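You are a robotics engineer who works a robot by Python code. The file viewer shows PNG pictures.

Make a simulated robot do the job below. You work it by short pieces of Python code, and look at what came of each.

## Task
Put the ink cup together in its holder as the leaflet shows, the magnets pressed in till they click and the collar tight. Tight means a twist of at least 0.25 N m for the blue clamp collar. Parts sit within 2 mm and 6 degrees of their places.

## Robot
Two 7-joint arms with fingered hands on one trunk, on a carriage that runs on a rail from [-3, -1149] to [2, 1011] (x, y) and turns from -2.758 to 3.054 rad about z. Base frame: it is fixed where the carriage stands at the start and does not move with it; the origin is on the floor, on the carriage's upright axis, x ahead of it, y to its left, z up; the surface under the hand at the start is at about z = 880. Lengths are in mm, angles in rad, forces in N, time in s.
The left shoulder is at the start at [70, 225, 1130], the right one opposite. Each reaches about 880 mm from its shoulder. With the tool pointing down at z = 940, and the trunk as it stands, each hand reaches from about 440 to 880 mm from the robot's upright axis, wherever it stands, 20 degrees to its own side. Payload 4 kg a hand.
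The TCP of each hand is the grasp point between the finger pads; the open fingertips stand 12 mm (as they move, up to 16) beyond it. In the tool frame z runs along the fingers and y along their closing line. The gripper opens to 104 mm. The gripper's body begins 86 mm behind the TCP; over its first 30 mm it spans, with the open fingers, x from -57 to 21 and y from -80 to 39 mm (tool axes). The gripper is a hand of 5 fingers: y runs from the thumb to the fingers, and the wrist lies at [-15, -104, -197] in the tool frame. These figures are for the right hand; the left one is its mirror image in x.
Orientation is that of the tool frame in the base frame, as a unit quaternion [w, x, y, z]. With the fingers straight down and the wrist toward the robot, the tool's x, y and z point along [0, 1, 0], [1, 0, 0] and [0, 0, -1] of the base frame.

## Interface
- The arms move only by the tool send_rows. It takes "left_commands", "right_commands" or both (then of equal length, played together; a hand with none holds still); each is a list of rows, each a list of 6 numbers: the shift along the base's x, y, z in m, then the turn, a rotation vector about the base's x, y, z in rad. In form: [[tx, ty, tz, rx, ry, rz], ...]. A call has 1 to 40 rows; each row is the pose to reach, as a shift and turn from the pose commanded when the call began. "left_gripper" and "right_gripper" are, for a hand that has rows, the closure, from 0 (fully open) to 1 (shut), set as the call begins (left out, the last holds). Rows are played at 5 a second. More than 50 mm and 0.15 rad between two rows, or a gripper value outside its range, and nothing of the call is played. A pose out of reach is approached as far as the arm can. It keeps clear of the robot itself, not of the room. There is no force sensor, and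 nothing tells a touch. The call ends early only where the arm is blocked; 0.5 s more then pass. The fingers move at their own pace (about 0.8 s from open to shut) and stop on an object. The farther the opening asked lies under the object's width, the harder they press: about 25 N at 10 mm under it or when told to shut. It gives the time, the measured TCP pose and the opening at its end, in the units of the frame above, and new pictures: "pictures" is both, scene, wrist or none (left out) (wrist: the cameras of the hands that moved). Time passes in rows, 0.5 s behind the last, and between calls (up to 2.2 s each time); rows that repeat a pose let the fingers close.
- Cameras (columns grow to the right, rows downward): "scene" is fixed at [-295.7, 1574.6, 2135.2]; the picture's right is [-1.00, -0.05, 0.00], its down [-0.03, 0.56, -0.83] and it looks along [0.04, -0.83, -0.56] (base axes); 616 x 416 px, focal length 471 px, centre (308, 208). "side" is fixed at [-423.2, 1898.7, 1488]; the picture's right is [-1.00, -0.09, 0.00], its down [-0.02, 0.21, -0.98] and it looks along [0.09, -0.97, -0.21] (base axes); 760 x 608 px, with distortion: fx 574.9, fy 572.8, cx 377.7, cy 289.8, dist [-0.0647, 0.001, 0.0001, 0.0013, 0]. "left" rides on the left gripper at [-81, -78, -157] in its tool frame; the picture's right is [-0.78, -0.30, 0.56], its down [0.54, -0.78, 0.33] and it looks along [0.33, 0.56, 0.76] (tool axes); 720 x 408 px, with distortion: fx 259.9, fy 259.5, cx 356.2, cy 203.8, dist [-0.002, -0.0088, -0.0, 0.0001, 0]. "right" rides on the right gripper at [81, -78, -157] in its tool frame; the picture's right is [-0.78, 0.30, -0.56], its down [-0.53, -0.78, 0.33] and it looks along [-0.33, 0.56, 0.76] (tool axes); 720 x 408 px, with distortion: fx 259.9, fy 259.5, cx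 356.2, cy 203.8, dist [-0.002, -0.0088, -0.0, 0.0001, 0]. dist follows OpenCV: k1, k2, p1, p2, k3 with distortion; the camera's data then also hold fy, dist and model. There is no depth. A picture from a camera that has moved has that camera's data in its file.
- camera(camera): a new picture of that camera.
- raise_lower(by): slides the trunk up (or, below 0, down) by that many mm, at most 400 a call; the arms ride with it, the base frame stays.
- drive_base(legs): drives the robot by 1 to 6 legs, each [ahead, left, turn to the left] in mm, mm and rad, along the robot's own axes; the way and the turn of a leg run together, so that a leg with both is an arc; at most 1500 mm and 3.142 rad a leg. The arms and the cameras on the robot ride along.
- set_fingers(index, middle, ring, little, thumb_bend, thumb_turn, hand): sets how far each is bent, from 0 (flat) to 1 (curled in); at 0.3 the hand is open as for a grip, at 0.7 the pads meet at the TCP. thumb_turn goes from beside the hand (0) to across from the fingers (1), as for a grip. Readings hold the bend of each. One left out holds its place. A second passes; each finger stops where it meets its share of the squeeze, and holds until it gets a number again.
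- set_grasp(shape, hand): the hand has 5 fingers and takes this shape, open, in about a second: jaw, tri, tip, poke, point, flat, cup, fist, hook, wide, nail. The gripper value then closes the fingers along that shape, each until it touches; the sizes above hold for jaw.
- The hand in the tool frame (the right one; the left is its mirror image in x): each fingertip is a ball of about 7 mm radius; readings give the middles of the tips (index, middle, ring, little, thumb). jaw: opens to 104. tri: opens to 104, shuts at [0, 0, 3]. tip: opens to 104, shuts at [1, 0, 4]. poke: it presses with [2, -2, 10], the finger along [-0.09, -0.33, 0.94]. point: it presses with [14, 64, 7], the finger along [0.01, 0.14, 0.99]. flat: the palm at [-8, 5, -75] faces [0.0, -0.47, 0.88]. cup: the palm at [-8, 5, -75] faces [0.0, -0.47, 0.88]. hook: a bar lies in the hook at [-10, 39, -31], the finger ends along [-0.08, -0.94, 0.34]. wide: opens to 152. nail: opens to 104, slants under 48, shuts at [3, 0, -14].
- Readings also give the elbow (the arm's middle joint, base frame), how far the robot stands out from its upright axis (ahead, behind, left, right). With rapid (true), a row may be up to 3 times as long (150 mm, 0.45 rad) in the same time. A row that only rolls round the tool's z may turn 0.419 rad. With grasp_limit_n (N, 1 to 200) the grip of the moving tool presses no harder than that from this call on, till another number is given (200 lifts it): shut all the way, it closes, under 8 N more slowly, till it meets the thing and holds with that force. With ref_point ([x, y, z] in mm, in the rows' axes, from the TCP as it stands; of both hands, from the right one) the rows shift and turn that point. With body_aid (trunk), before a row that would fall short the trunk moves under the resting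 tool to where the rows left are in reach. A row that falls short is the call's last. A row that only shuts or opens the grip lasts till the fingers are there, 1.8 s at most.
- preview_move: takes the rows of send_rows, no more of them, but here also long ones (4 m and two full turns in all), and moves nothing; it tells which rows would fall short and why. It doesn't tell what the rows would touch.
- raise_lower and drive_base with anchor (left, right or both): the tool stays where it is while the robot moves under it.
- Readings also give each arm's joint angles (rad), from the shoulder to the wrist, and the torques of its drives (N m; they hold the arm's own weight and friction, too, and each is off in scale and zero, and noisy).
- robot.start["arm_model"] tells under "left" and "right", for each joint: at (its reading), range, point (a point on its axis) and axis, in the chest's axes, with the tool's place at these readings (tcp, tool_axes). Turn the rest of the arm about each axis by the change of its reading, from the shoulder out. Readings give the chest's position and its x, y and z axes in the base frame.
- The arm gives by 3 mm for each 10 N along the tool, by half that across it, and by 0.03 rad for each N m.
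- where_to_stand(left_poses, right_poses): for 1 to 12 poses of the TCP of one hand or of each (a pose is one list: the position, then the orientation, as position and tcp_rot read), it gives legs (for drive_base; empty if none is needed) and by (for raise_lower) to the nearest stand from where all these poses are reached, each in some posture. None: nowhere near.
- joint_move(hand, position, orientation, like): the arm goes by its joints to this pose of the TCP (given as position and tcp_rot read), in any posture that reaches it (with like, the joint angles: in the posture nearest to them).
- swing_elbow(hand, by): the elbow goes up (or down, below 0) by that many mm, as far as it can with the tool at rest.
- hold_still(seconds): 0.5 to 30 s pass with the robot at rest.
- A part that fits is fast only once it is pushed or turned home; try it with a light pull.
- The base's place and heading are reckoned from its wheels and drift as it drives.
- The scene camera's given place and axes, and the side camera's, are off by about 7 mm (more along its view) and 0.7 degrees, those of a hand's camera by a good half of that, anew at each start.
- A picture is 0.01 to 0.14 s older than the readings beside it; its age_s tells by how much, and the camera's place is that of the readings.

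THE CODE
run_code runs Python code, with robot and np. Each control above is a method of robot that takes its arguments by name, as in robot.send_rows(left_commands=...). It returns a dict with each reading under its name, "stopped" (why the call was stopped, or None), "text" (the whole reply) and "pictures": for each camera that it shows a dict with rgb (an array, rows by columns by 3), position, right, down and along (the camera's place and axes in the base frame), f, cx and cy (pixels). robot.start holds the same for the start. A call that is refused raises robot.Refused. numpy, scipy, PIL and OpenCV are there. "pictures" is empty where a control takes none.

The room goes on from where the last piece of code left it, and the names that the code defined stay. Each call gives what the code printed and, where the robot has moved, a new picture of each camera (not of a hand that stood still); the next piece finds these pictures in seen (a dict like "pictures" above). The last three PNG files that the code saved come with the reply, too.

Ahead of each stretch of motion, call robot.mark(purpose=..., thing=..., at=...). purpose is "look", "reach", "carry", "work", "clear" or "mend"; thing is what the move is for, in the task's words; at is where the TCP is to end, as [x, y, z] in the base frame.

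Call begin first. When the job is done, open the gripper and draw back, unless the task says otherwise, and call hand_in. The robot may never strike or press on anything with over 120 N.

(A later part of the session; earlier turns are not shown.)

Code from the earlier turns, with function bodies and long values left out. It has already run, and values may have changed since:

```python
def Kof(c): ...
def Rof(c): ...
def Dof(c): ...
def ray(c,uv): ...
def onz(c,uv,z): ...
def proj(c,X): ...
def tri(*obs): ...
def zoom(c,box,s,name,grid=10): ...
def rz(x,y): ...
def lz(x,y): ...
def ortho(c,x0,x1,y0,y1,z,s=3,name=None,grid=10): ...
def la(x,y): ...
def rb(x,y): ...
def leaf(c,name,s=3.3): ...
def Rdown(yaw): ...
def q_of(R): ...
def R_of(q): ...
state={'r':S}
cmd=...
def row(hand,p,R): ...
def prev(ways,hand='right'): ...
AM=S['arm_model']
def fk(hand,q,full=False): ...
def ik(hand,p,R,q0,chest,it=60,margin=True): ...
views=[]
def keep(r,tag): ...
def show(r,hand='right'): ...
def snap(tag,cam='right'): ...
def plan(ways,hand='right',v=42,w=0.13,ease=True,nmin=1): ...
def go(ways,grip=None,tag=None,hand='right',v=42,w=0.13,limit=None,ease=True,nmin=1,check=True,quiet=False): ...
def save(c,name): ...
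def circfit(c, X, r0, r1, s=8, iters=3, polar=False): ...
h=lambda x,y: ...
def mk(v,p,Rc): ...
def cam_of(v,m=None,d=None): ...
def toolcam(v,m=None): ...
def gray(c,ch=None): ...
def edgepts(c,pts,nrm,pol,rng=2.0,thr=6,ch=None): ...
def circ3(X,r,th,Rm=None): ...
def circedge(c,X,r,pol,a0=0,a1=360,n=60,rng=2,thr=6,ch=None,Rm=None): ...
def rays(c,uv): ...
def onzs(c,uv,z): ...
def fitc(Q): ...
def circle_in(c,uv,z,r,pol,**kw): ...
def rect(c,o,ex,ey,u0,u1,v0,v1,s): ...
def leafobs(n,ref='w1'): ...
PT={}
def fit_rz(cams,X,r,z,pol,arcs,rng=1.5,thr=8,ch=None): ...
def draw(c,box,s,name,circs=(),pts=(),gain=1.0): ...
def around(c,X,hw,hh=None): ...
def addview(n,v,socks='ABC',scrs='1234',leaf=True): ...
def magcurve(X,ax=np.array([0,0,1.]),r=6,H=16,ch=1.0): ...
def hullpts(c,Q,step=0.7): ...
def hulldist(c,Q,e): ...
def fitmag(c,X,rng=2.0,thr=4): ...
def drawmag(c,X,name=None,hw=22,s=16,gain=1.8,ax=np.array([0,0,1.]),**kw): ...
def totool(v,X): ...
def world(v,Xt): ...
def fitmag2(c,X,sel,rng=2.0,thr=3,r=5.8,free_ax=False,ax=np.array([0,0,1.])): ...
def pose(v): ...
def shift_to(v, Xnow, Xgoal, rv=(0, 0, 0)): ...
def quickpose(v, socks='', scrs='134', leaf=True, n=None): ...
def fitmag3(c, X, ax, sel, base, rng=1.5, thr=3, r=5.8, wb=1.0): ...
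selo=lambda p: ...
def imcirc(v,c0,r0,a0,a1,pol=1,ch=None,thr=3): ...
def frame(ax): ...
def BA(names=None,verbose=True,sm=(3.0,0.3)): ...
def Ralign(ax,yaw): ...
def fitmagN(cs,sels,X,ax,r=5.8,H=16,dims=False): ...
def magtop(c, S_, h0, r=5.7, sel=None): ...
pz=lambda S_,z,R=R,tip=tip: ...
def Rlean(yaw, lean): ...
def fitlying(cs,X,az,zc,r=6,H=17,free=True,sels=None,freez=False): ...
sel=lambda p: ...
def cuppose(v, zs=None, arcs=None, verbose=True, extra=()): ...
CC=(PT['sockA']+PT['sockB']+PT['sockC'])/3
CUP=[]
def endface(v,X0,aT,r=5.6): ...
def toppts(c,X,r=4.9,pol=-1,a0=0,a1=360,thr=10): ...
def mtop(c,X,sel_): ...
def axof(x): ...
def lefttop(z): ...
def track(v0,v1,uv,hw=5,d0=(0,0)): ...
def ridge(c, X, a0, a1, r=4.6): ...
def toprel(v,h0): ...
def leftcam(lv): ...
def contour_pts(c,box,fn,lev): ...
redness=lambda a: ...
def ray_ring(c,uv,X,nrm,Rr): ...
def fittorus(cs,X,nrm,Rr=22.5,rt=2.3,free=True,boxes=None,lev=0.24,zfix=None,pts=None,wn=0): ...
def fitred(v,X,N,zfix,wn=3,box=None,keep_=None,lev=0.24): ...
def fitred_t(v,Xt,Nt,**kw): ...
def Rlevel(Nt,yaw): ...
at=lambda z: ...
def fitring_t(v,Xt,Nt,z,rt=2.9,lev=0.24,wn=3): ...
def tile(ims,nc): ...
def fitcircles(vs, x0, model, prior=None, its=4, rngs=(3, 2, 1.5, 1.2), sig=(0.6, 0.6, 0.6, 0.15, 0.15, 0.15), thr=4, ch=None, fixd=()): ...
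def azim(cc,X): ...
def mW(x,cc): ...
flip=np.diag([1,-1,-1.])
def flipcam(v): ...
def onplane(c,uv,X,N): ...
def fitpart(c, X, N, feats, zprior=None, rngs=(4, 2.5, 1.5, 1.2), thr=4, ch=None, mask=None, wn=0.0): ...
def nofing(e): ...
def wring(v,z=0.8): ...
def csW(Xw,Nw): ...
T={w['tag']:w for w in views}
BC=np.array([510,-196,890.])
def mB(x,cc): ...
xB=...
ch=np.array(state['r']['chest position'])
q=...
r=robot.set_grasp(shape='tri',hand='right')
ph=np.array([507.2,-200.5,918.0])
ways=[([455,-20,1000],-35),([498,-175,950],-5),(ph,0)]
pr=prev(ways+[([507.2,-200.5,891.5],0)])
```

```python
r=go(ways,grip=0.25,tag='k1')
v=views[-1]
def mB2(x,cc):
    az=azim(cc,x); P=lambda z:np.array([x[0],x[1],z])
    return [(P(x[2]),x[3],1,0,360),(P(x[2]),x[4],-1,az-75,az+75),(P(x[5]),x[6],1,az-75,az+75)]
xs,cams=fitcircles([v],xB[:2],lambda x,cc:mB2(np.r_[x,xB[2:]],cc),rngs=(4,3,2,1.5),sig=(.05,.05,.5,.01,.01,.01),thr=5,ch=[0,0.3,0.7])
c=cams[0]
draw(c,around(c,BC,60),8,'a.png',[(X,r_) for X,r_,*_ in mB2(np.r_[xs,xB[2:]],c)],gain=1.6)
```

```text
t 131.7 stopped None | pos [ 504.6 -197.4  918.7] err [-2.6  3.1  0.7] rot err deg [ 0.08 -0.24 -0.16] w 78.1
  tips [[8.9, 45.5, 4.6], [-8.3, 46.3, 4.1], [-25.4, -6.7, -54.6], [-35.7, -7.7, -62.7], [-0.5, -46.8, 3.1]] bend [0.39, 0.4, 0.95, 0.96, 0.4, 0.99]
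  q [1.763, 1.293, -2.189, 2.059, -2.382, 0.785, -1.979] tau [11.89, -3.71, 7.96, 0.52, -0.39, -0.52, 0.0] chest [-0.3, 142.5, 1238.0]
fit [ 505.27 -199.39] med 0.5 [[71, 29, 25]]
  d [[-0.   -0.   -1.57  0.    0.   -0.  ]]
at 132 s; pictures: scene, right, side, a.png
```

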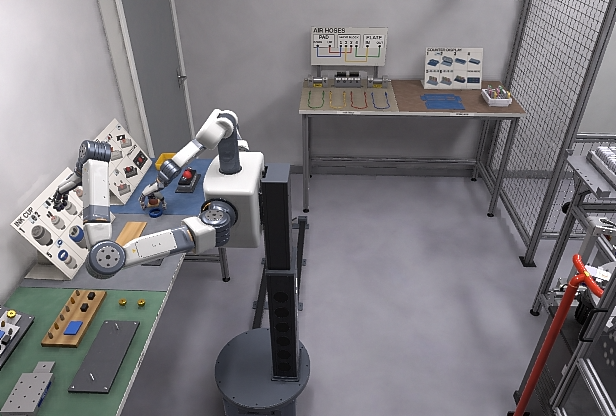

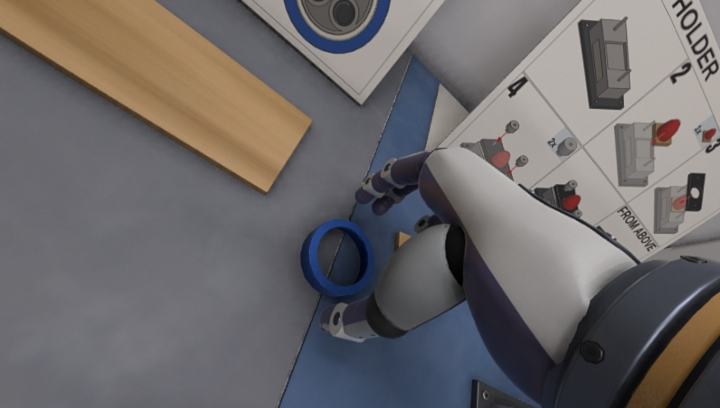

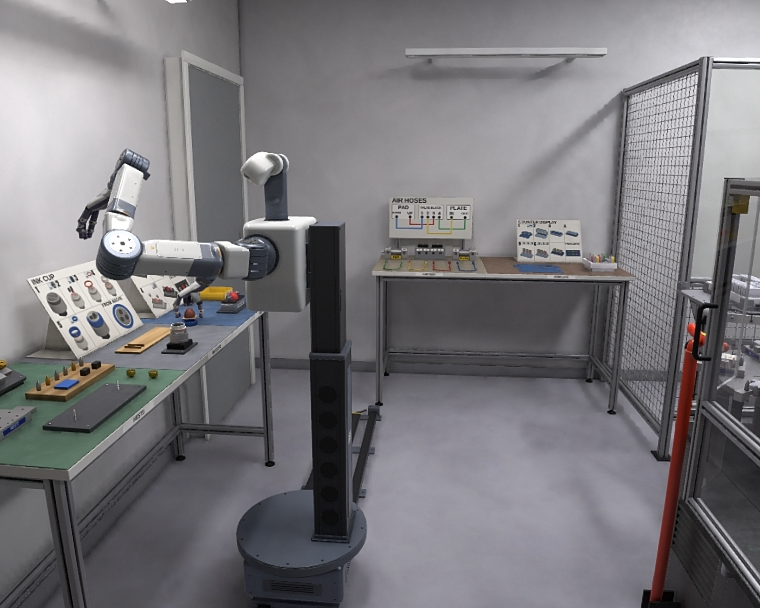

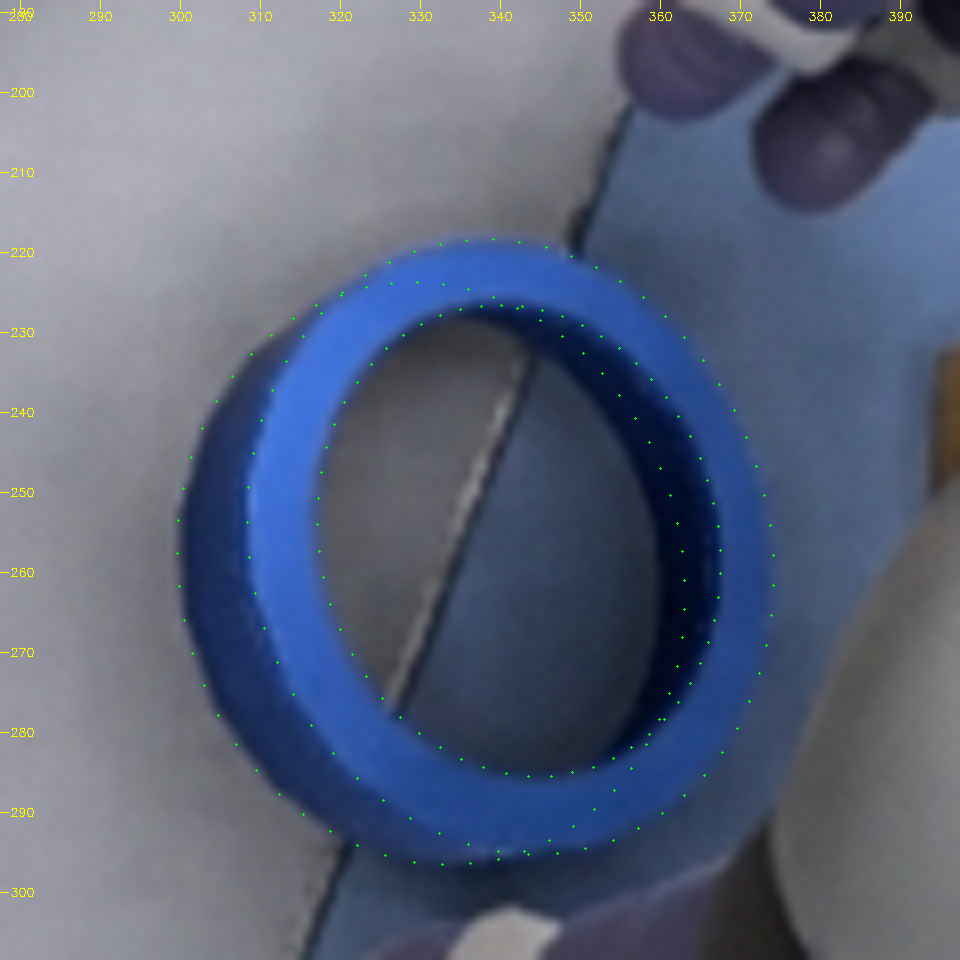

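```python
xB2,cams=fitcircles([T['L6'],T['a2'],T['L9'],v],np.r_[506.5,-200,xB[2:]],mB2,rngs=(3,2,1.5,1.2),thr=5,ch=[0,0.3,0.7],sig=(1.2,1.2,1.2,.3,.3,.3))
p,R=cmd['right']
pg=np.array([p[0]+1.0,p[1]-2.3,892.2])
r=go([(np.r_[pg[:2],906],0),(pg,0)],v=14)
r=go([(pg,0)],grip=1.0,limit=10,nmin=6,tag='k2')
v=views[-1]; fc=flipcam(v)
FB=[(0,xB2[3],1,0,360),(0,xB2[4],-1,-70,70),(xB2[5]-xB2[2],xB2[6],1,-70,70)]
def nofing2(e): return ~((np.abs(e[:,0]-335)<14)&(e[:,1]>285))
o=fitpart(fc,np.array([0,0,3.]),np.array([0,0,1.]),FB,mask=nofing2,ch=[0,.3,.7],thr=5); print(flip@o[0],flip@o[1],o[3:])
draw(fc,around(fc,o[0],60),8,'a.png',[(o[0]+o[1]*dz,r_,(0,255,0),o[2]) for dz,r_,*_ in FB],gain=1.6)
```

```text
fit [ 505.98 -199.34  897.84   22.93   29.63  881.53   29.4 ] med 0.35 [[72, 30, 30], [51, 24, 29], [64, 30, 29], [71, 29, 25]]
  d [[-1.22 -0.04  0.47 -0.08 -0.08 -0.13]
 [ 0.31  0.4  -0.27  0.06 -0.07  0.12]
 [-0.26 -0.09  0.35 -0.47 -0.   -0.1 ]
 [ 0.94 -0.21 -0.6   0.01  0.07  0.  ]]
t 132.4 stopped None | pos [ 507.5 -200.9  894.3] err [-0.7  1.9  2.1] rot err deg [ 0.08 -0.08 -0.16] w 78.1
  tips [[8.9, 45.5, 4.6], [-8.3, 46.3, 4.1], [-25.4, -6.7, -54.6], [-35.7, -7.7, -62.7], [-0.5, -46.8, 3.1]] bend [0.39, 0.4, 0.95, 0.96, 0.4, 0.99]
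  q [1.62, 1.276, -2.115, 2.012, -2.463, 0.747, -1.936] tau [11.38, -2.89, 7.76, 0.06, -0.48, -0.7, 0.04] chest [1.0, 142.3, 1239.3]
t 134.6 stopped None | pos [ 507.6 -200.8  894.3] err [-0.6  2.   2.1] rot err deg [ 0.08 -0.08 -0.16] w 53.2
  tips [[8.7, 34.3, 3.8], [-8.5, 34.2, 4.0], [-25.1, -6.8, -63.7], [-35.9, -7.0, -68.3], [-0.1, -34.7, 3.7]] bend [0.49, 0.5, 1.0, 1.0, 0.5, 1.0]
  q [1.62, 1.276, -2.115, 2.012, -2.464, 0.749, -1.936] tau [11.52, -2.67, 7.79, 0.75, -0.44, -0.63, 0.06] chest [1.1, 142.5, 1239.3]
[ 1.57 -0.64 -5.55] [ 0.   -0.01 -1.  ] (np.float64(0.44), [71, 23, 21])
at 135 s; pictures: scene, right, side, a.png
```

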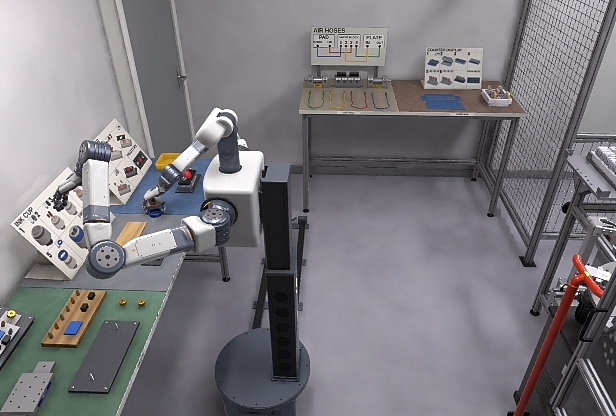

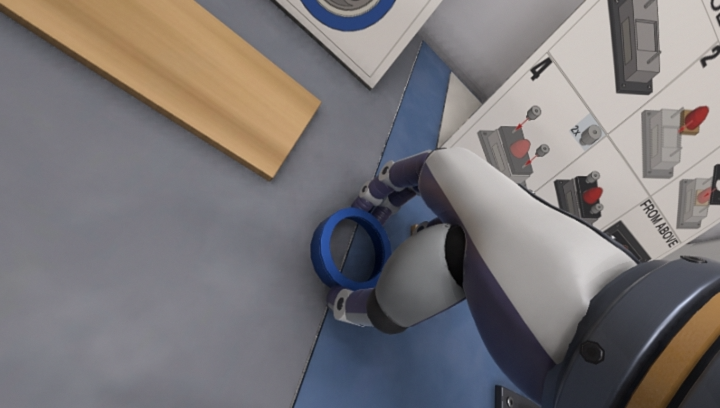

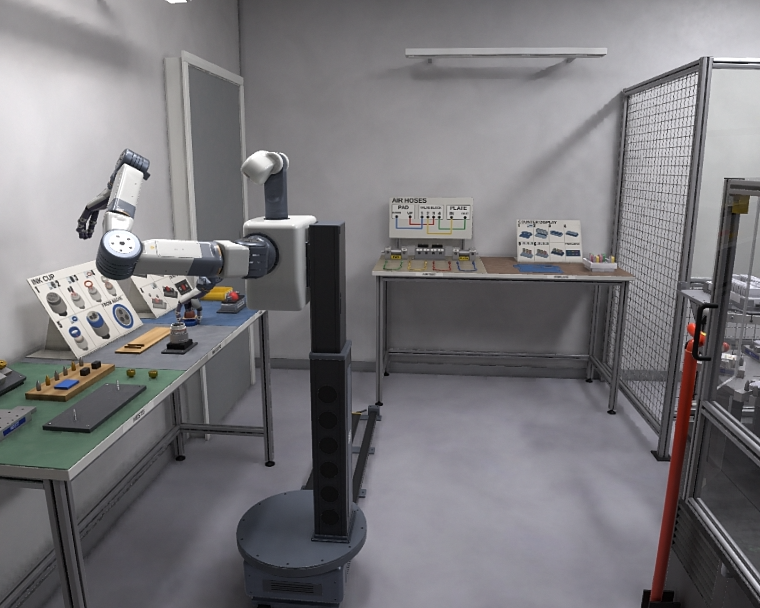

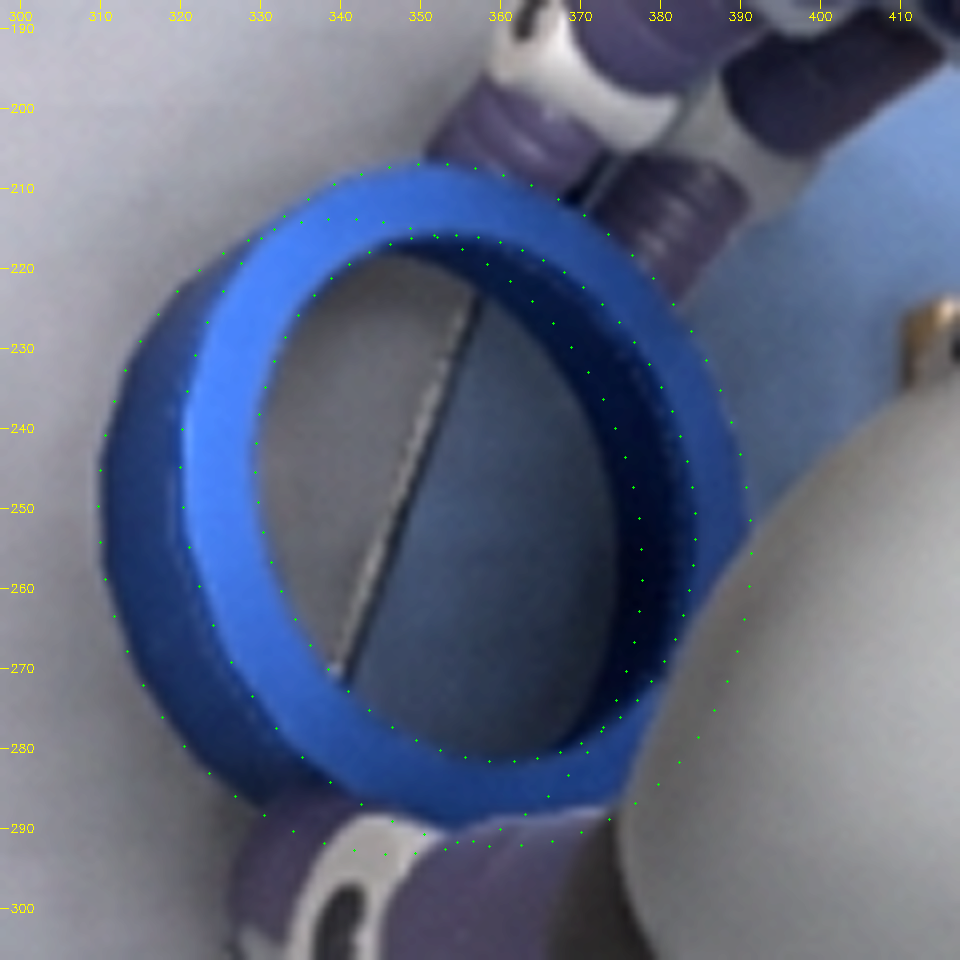

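```python
o=fitpart(fc,o[0],o[1],FB,mask=nofing2,ch=[0,.3,.7],thr=5,zprior=(3.5,0.02),rngs=(2,1.5,1.2)); XtB,NtB=flip@o[0],flip@o[1]; print(XtB,NtB)
Xb=o[0]-o[1]*16.2; az=azim(fc,Xb)
e=circedge(fc,Xb,26.5,-1,az+125,az+215,n=30,rng=3,thr=4,ch=[.5,.5,0]); print('bore r',np.percentile(np.linalg.norm(onzs(fc,e,Xb[2])[:,:2]-Xb[:2],axis=1),[25,50,75]))
def tcp_for(Xt,yaw,xy,z):
    R=Rdown(yaw); d=R.apply(Xt); return np.array([xy[0]-d[0],xy[1]-d[1],z]),R
ph,Rh=tcp_for(XtB,20,CC[:2]+[0.25+0.5,0.25-1.0],984.0); print(ph)
robot.mark(purpose='carry',thing='blue clamp collar',at=[float(ph[0]),float(ph[1]),963.0])
p,R=cmd['right']
r=go([(p+[0,0,6],0),(p+[-3,6,28],0)],v=11,quiet=True,tag='k3')
v=views[-1]; fc=flipcam(v); o=fitpart(fc,flip@XtB,flip@NtB,FB,mask=nofing2,ch=[0,.3,.7],thr=5,zprior=(3.5,0.02),rngs=(2,1.5,1.2)); print(flip@o[0],flip@o[1],o[3:],r['right_gripper_width'])
assert abs(r['right_gripper_width']-53)<3 and o[3]<0.7
r=go([([485,-130,970],5),([437,30,1008],16),(ph+[2,-6,24],20),(ph+[0,0,12],20),(ph,20)],v=34,tag='k4')
v=views[-1]; c=cuppose(v,zs=[CUP[2]])
def bring(v,z=-3.5):
    fc=flipcam(v); o=fitpart(fc,flip@XtB,flip@NtB,FB,mask=nofing2,zprior=(-z,0.02),rngs=(2,1.5,1.2),ch=[-.7,0,.7],thr=5,wn=10) if False else fitpart(fc,flip@XtB,flip@NtB,[(0,FB[0][1],1,0,360),(0,FB[1][1],-1,-70,70),(FB[2][0],FB[2][1],-1,-70,70)],mask=nofing2,zprior=(-z,0.02),rngs=(2,1.5,1.2),ch=[-.7,0,.7],thr=4,wn=10)
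    X,N=flip@o[0],flip@o[1]
    Xw=world(v,X); Nw=pose(v)[1].apply(N); print('in hand',X,N,o[3:],'| top-CC',Xw-CC,'bottom-CC',Xw-16.2*Nw-CC,'N',Nw); return Xw,Nw
Xw,Nw=bring(v)
WT=CC+[0.47,0.48,11.3]
def csB(Xw,Nw): return [(CC+[0,0,-18.08],29.82,(255,0,0)),(WT,21.4,(255,0,0)),(WT-[0,0,14],25.2,(255,0,0)),(Xw,23,(0,255,0),frame(Nw)),(Xw,29.8,(0,255,0),frame(Nw)),(Xw-16.2*Nw,29.6,(0,255,0),frame(Nw))]+[(PT['scr'+k],3.55,(255,0,0)) for k in '1234']
draw(c,around(c,CC+[0,0,5],65),8,'a.png',csB(Xw,Nw),gain=1.4)
```

```text
[ 0.81  0.37 -3.5 ] [ 0.   -0.03 -1.  ]
bore r [26.51 26.58 26.73]
[415.55  97.86 984.  ]
[ 0.87  0.45 -3.5 ] [-0.01 -0.02 -1.  ] (np.float64(0.51), [54, 25, 21]) 52.5
t 138.6 stopped None | pos [416.   99.9 983.8] err [ 0.45  2.04 -0.2 ] rot err deg [-0.1  -0.35 -0.37] w 52.6
  tips [[8.7, 34.1, 4.0], [-7.9, 33.3, 4.2], [-25.0, -4.6, -64.9], [-37.2, -5.3, -70.6], [-0.1, -34.7, 3.7]] bend [0.49, 0.5, 1.0, 1.0, 0.5, 1.0]
  q [1.691, 0.581, -1.908, 2.356, -2.367, 1.281, -1.524] tau [15.51, -1.63, 7.26, 0.1, -0.69, -0.37, 0.0] chest [-0.5, 140.7, 1236.7]
cuppose k4 [414.88 100.04 983.58] d [-1.12  0.14 -0.22  0.25 -0.12  0.09] n [32, 40, 40, 40] med 0.52
in hand [ 0.96  0.4  -3.5 ] [-0.02 -0.02 -1.  ] (np.float64(0.49), [62, 24, 20]) | top-CC [ 0.03  1.56 30.18] bottom-CC [ 0.35  1.95 13.99] N [-0.02 -0.02  1.  ]
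at 139 s; pictures: scene, right, side, a.png
```

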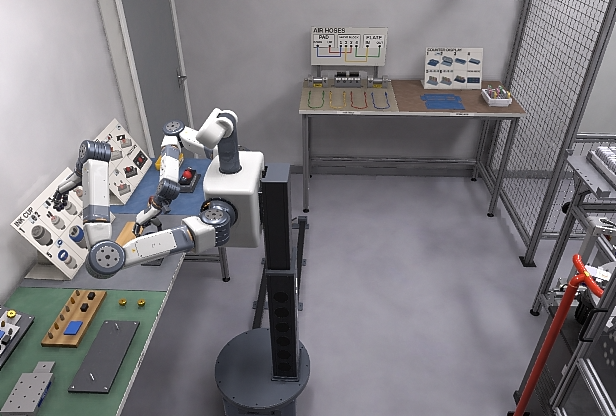

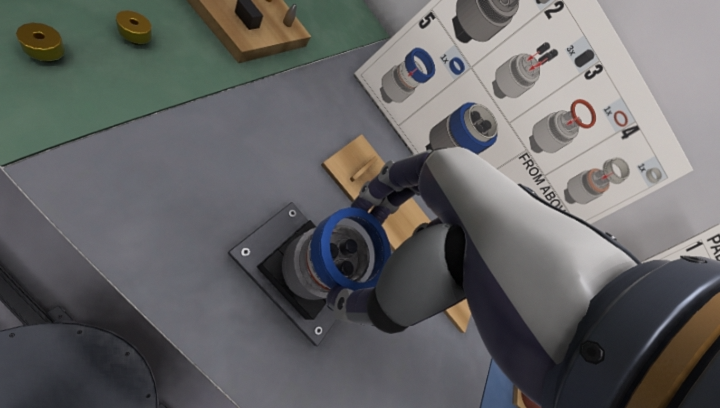

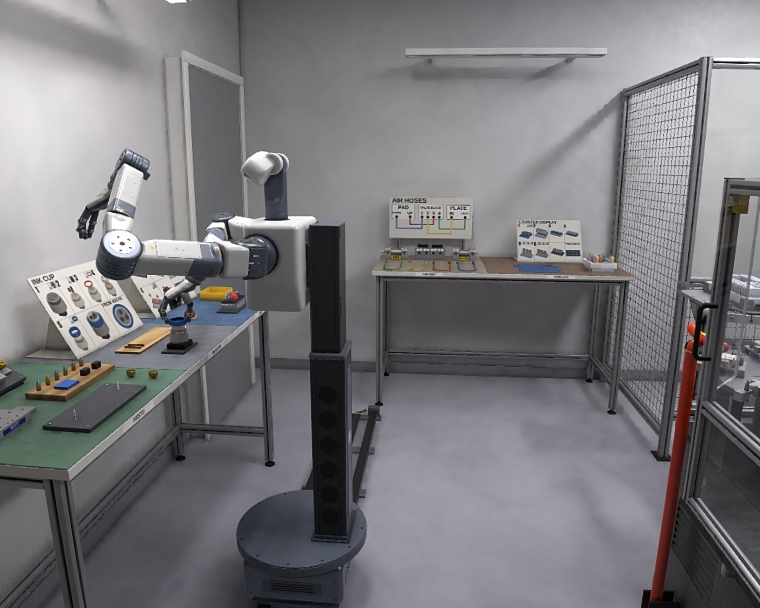

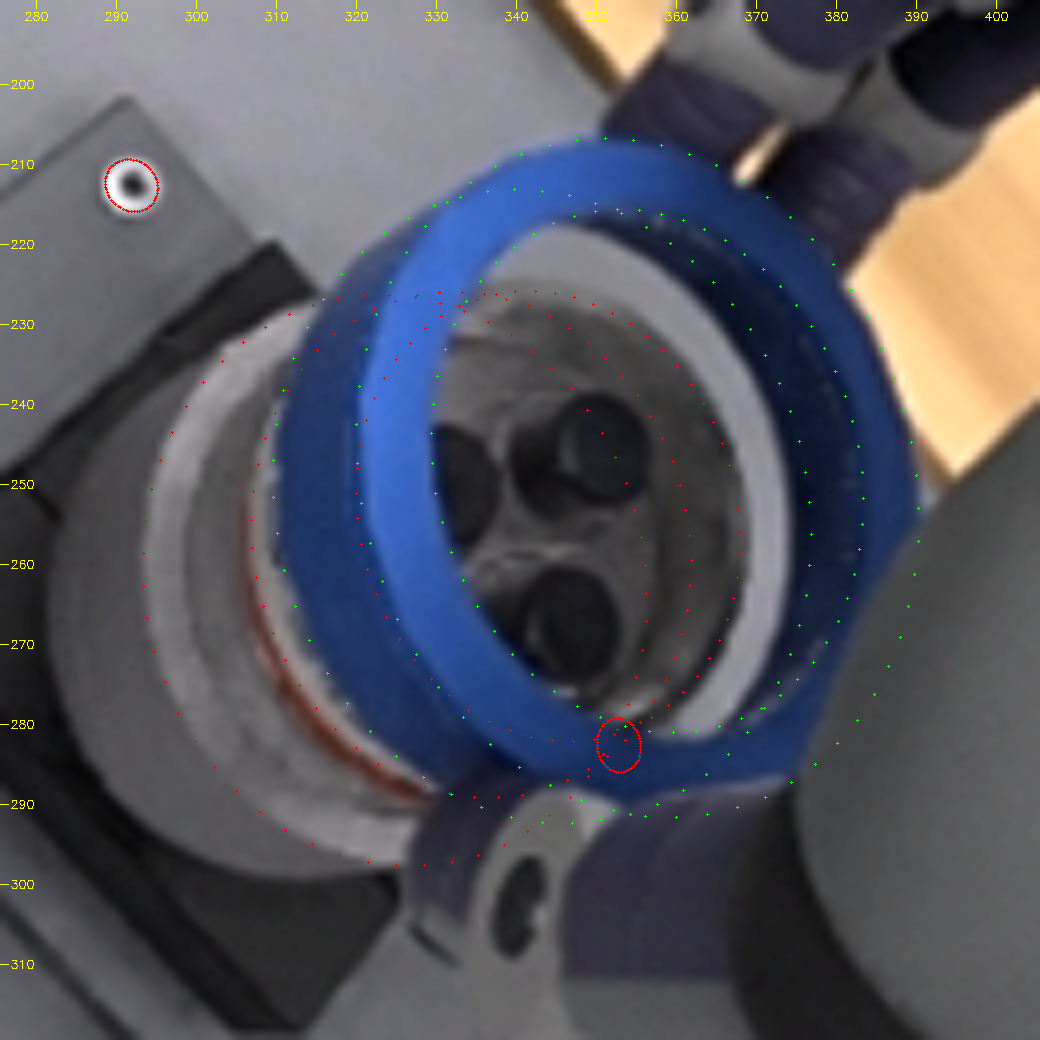

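```python
p,R=cmd['right']
p1=p+[0.1,-1.4,-14.2]
r=go([(np.r_[p1[:2],p[2]-6],R),(p1,R)],v=4,tag='k5')
v=views[-1]; c=cuppose(v,zs=[CUP[2]])
Xw,Nw=bring(v)
draw(c,around(c,CC+[0,0,5],65),8,'a.png',csB(Xw,Nw),gain=1.4)
```

```text
t 139.9 stopped None | pos [415.   96.8 970.9] err [-0.65  0.34  1.1 ] rot err deg [-0.1  -0.35 -0.37] w 52.6
  tips [[8.7, 34.1, 4.0], [-7.9, 33.3, 4.2], [-25.0, -4.6, -64.9], [-37.2, -5.3, -70.6], [-0.1, -34.7, 3.7]] bend [0.49, 0.5, 1.0, 1.0, 0.5, 1.0]
  q [1.662, 0.588, -1.93, 2.349, -2.414, 1.272, -1.517] tau [15.08, -1.97, 6.68, 0.15, -0.75, -0.23, 0.03] chest [-0.6, 141.2, 1236.7]
cuppose k5 [415.53  98.36 970.68] d [ 0.53  1.56 -0.22 -0.02  0.03  0.06] n [40, 40, 40] med 0.4
in hand [ 0.91  0.4  -3.5 ] [-0.01 -0.02 -1.  ] (np.float64(0.41), [63, 23, 21]) | top-CC [ 0.71 -0.14 17.28] bottom-CC [1.05 0.1  1.08] N [-0.02 -0.01  1.  ]
at 140 s; pictures: scene, right, side, a.png
```

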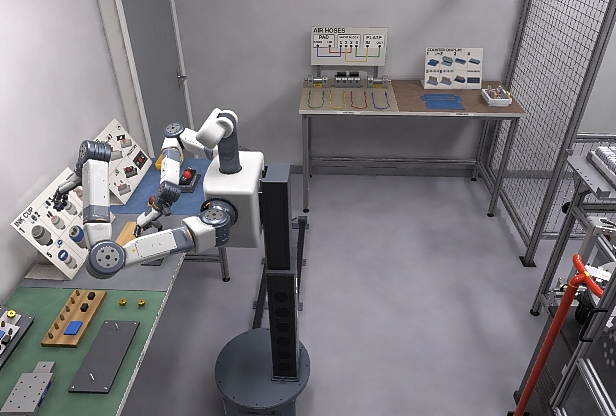

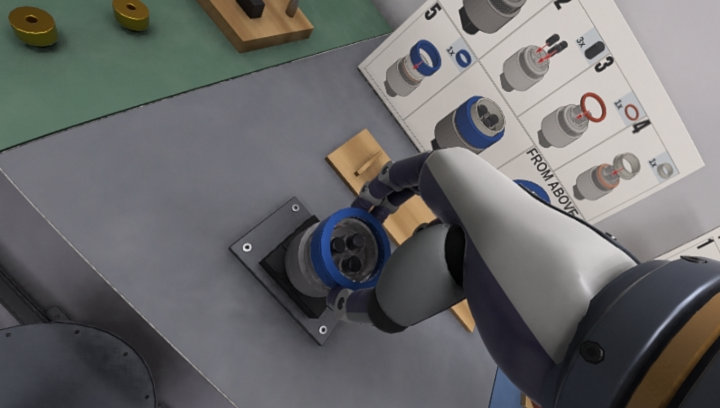

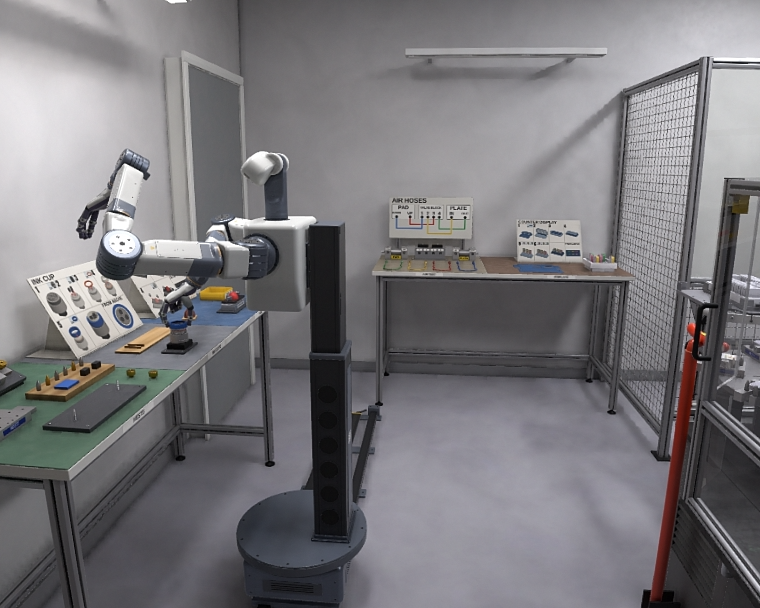

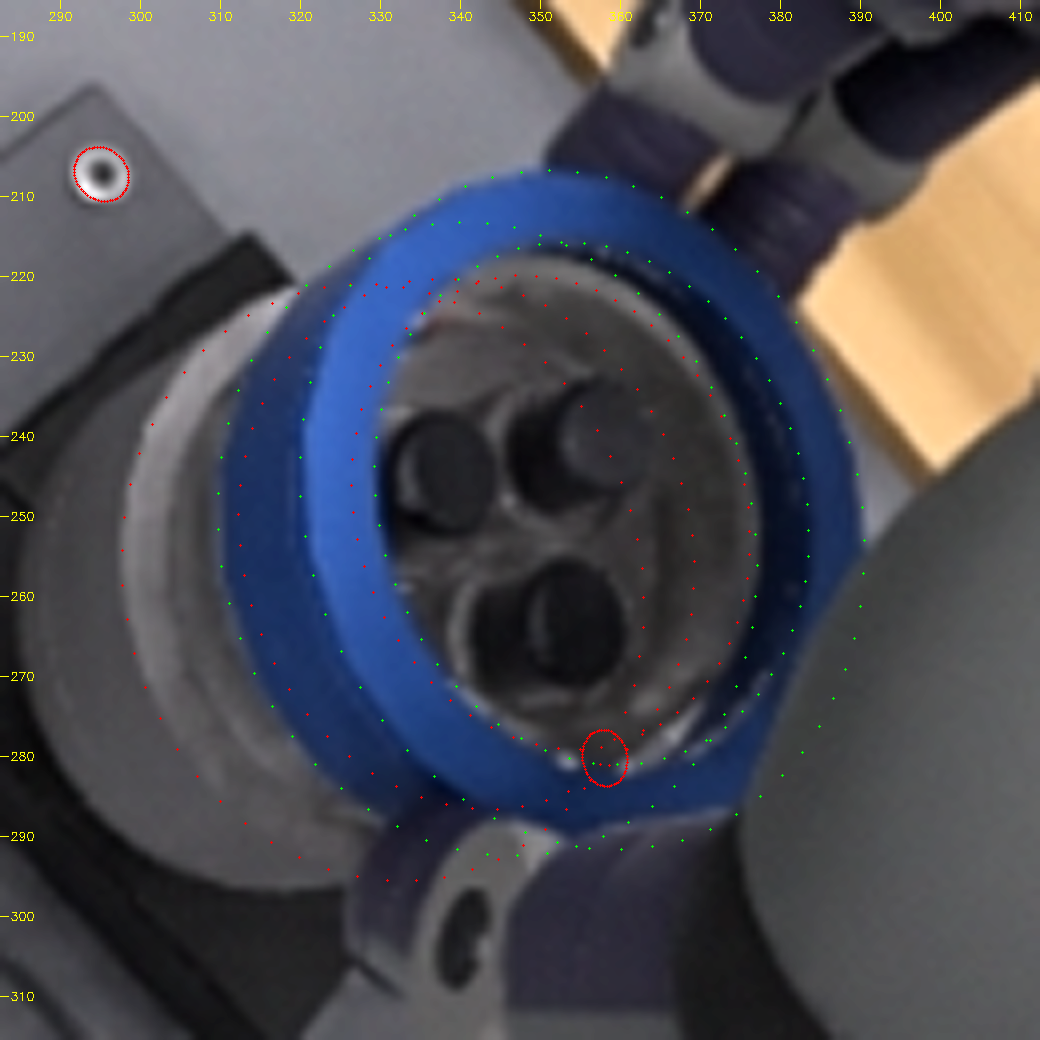

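```python
p,R=cmd['right']
p1=p+[-0.45,0.4,-7.2]
r=go([(np.r_[p1[:2],p[2]-2],R),(p1,R)],v=2.2,tag='k6')
v=views[-1]; c=cuppose(v,zs=[CUP[2]])
Xw,Nw=bring(v)
draw(c,around(c,CC+[0,0,5],65),8,'a.png',csB(Xw,Nw),gain=1.4)
```

```text
t 141.1 stopped None | pos [414.4  99.2 963.7] err [-0.8   2.34  1.1 ] rot err deg [-0.1  -0.35 -0.37] w 52.6
  tips [[8.7, 34.1, 4.0], [-7.9, 33.3, 4.2], [-25.0, -4.6, -64.9], [-37.2, -5.3, -70.6], [-0.1, -34.7, 3.7]] bend [0.49, 0.5, 1.0, 1.0, 0.5, 1.0]
  q [1.646, 0.581, -1.939, 2.344, -2.436, 1.272, -1.51] tau [15.17, -2.32, 6.92, 0.58, -0.75, -0.23, 0.04] chest [-0.5, 141.2, 1236.7]
cuppose k6 [415.    99.08 963.82] d [ 0.6  -0.12  0.12 -0.01  0.15  0.06] n [40, 40, 40] med 0.38
in hand [ 0.87  0.73 -3.5 ] [ 0.   -0.04 -1.  ] (np.float64(0.44), [66, 24, 20]) | top-CC [ 0.51  0.64 10.41] bottom-CC [ 1.15  0.79 -5.77] N [-0.04 -0.01  1.  ]
at 141 s; pictures: scene, right, side, a.png
```

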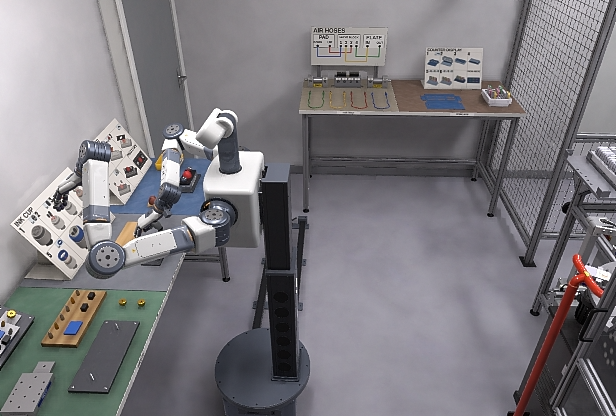

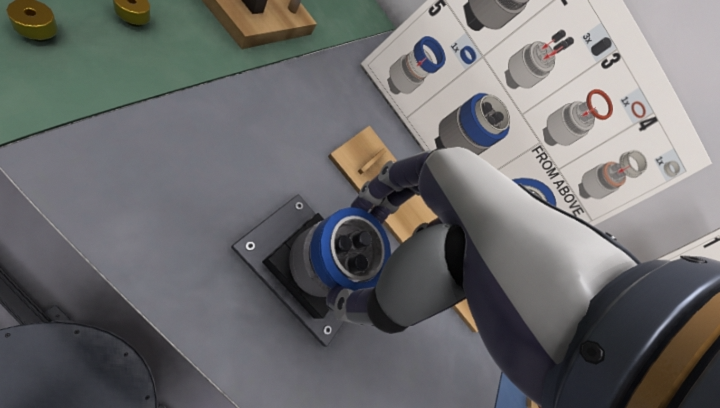

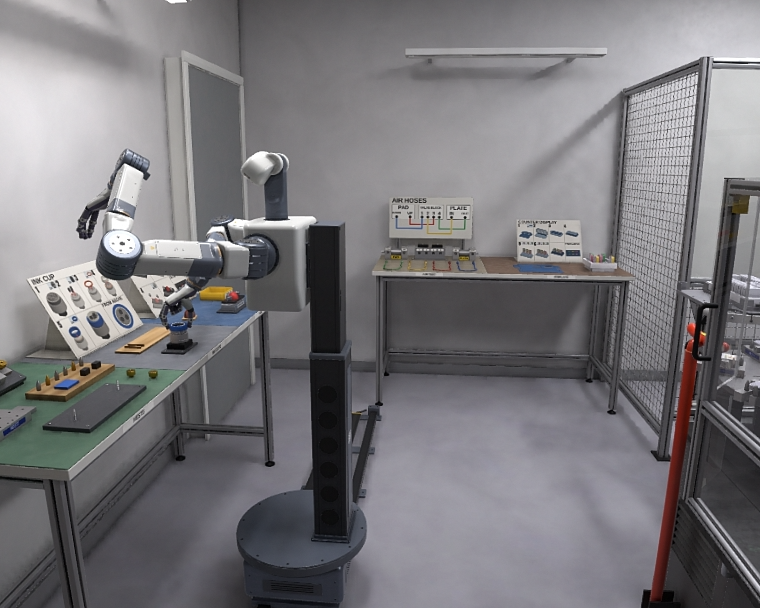

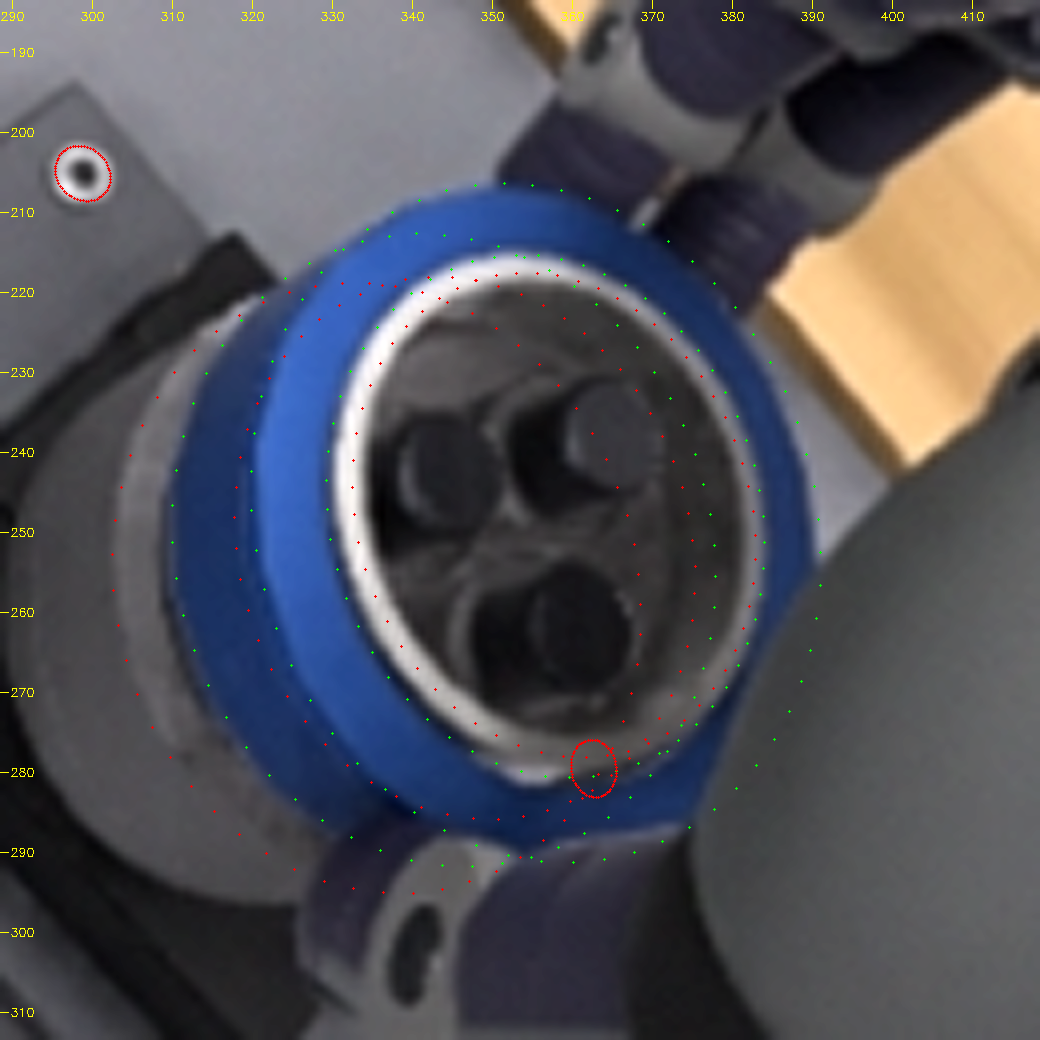

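```python
p,R=cmd['right']
p1=p+[-0.35,-0.5,-3.5]
r=go([(p1,R)],v=1.5,nmin=3,tag='k7')
v=views[-1]; c=cuppose(v,zs=[CUP[2]])
def bring2(v,z=-3.5,Xt=None):
    fc=flipcam(v); X0=flip@(XtB if Xt is None else Xt)
    o=fitpart(fc,X0,np.array([0,0,1.]),[(0,FB[1][1],-1,-75,75),(0,29.8,-1,75,285),(FB[2][0],FB[2][1],-1,-70,70),(0,23.0,1,-60,60)],mask=nofing3,zprior=(-z,0.02),rngs=(2,1.5,1.2),ch=[-.7,0,.7],thr=4,wn=100)
    X,N=flip@o[0],flip@o[1]
    Xw=world(v,X); Nw=pose(v)[1].apply(N); print('in hand',X,N,o[3:],'| top-CC',Xw-CC,'bottom-CC',Xw-16.2*Nw-CC); return Xw,Nw
def nofing3(e): return ~((e[:,1]>284)|((e[:,0]>376)&(e[:,1]>252)))
for t in ['k4','k5','k6','k7']:
    w=[u for u in views if u['tag']==t][-1]; Xw,Nw=bring2(w)
draw(c,around(c,CC+[0,0,5],65),8,'a.png',csB(Xw,Nw),gain=1.4)
```

```text
t 142.4 stopped None | pos [414.9  97.6 961.5] err [0.05 1.24 2.4 ] rot err deg [-0.1  -0.35 -0.37] w 52.6
  tips [[8.7, 34.1, 4.0], [-7.9, 33.3, 4.2], [-25.0, -4.6, -64.9], [-37.2, -5.3, -70.6], [-0.1, -34.7, 3.7]] bend [0.49, 0.49, 1.0, 1.0, 0.5, 1.0]
  q [1.639, 0.583, -1.944, 2.344, -2.449, 1.271, -1.506] tau [14.56, -1.85, 6.55, 1.46, -0.59, -0.23, 0.06] chest [-0.5, 141.2, 1236.7]
cuppose k7 [414.86  98.59 961.14] d [-0.04  0.99 -0.36  0.03  0.03  0.08] n [40, 40, 40] med 0.46
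in hand [ 0.89  0.36 -3.5 ] [-0.01 -0.01 -1.  ] (np.float64(0.33), [23, 25, 19, 24]) | top-CC [ 0.02  1.49 30.18] bottom-CC [ 0.2   1.69 13.98]
in hand [ 0.86  0.34 -3.5 ] [-0.01 -0.01 -1.  ] (np.float64(0.37), [23, 25, 20, 24]) | top-CC [ 0.67 -0.21 17.27] bottom-CC [ 0.9  -0.05  1.08]
in hand [ 0.92  0.33 -3.5 ] [-0.01 -0.01 -1.  ] (np.float64(0.24), [23, 25, 20, 24]) | top-CC [ 0.12  0.56 10.41] bottom-CC [ 0.22  0.73 -5.79]
in hand [ 0.89  0.28 -3.5 ] [ 0.   -0.01 -1.  ] (np.float64(0.26), [23, 25, 20, 24]) | top-CC [-0.07  0.03  7.73] bottom-CC [ 0.2   0.06 -8.47]
at 142 s; pictures: scene, side, a.png
```

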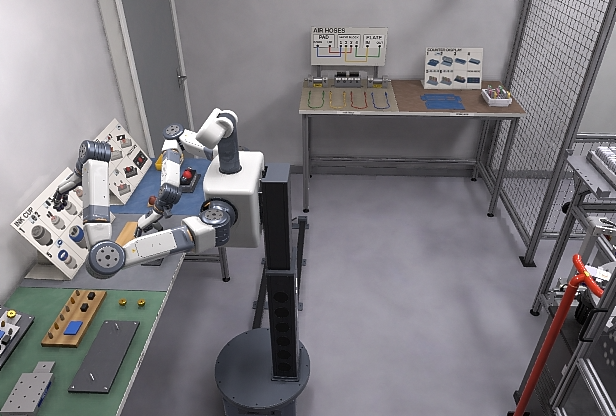

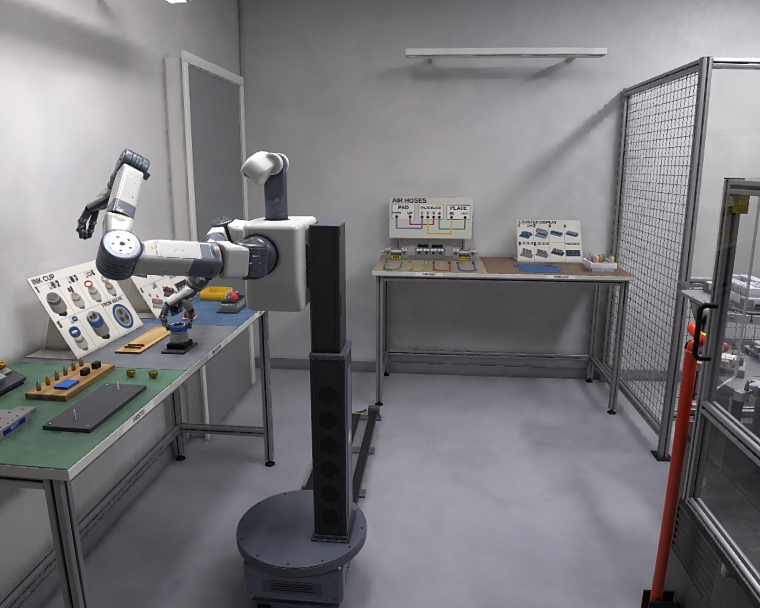

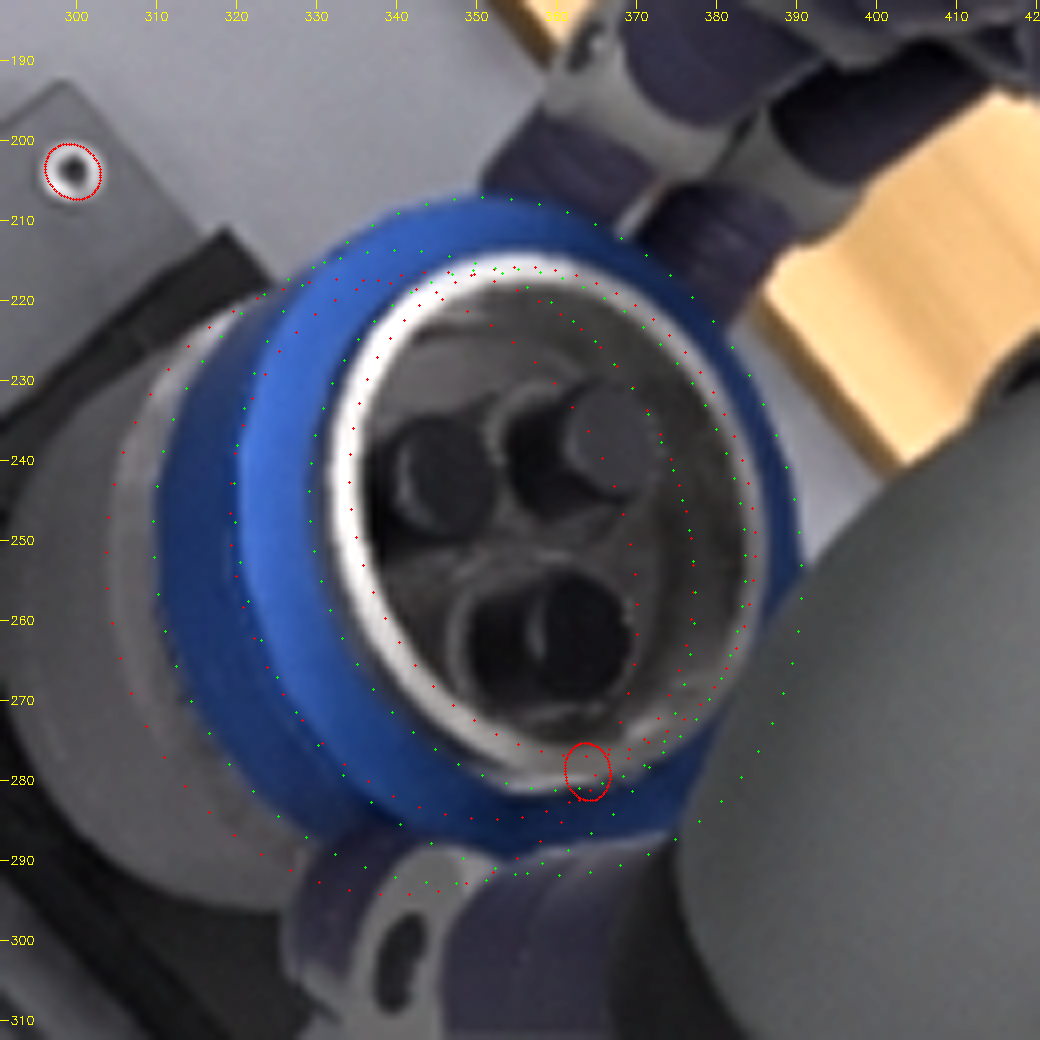

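```python
XtB=np.array([0.9,0.35,-3.5])
OFF={20:(0.0,2.1),-50:(-0.7,1.1)}
def offs(yaw):
    k=sorted(OFF); return np.array([np.interp(yaw,k,[OFF[a][i] for a in k]) for i in (0,1)])
def screwpose(yaw,z,Xt=None):
    R=Rdown(yaw); d=R.apply(XtB if Xt is None else Xt); return np.r_[CC[:2]-d[:2]-offs(yaw),z],R
def turn(y0,y1,z0,z1,tag,w=0.135,grip=None,limit=None,quiet=False):
    n=max(1,int(np.ceil(abs(y1-y0)/20))); ways=[screwpose(y,z) for y,z in zip(np.linspace(y0,y1,n+1)[1:],np.linspace(z0,z1,n+1)[1:])]
    return go(ways,w=w,tag=tag,grip=grip,limit=limit,quiet=quiet)
def look(name='a.png',z=-3.5):
    v=views[-1]; c=cuppose(v,zs=[CUP[2]]); Xw,Nw=bring2(v,z)
    print('  off',pose(v)[0]-cmd['right'][0])
    draw(c,around(c,CC+[0,0,0],75),7,name,csB(Xw,Nw),gain=1.4); return v,c
print(screwpose(20,959.1)[0],cmd['right'][0])
robot.mark(purpose='work',thing='blue clamp collar',at=[float(a) for a in screwpose(-50,958.2)[0]])
r=turn(20,-50,958.8,958.2,'t1')
v,c=look()
```

```text
[414.85  96.44 959.1 ] [414.85  96.36 959.1 ]
t 145.1 stopped None | pos [413.  100.6 960.1] err [-1.66  2.51  1.9 ] rot err deg [ 0.04 -0.11 -0.12] w 52.9
  tips [[8.7, 34.1, 4.0], [-9.1, 33.1, 4.0], [-25.0, -4.1, -65.6], [-37.2, -5.3, -70.6], [-0.1, -34.7, 3.7]] bend [0.49, 0.5, 1.0, 1.0, 0.5, 1.0]
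  q [1.663, 0.168, -1.932, 2.049, -1.888, 1.826, -0.375] tau [16.53, -1.84, 6.34, -0.54, -0.23, 0.17, 0.02] chest [-0.7, 141.8, 1243.7]
cuppose t1 [413.09 100.7  960.15] d [ 0.09  0.1   0.05 -0.02  0.   -0.02] n [] med 0.15
in hand [ 0.89  0.45 -3.5 ] [ 0.01 -0.01 -1.  ] (np.float64(0.37), [23, 25, 21, 24]) | top-CC [-0.82  1.42  6.75] bottom-CC [-0.79  1.25 -9.45]
  off [-1.57  2.61  1.95]
at 145 s; pictures: scene, right, side, a.png
```

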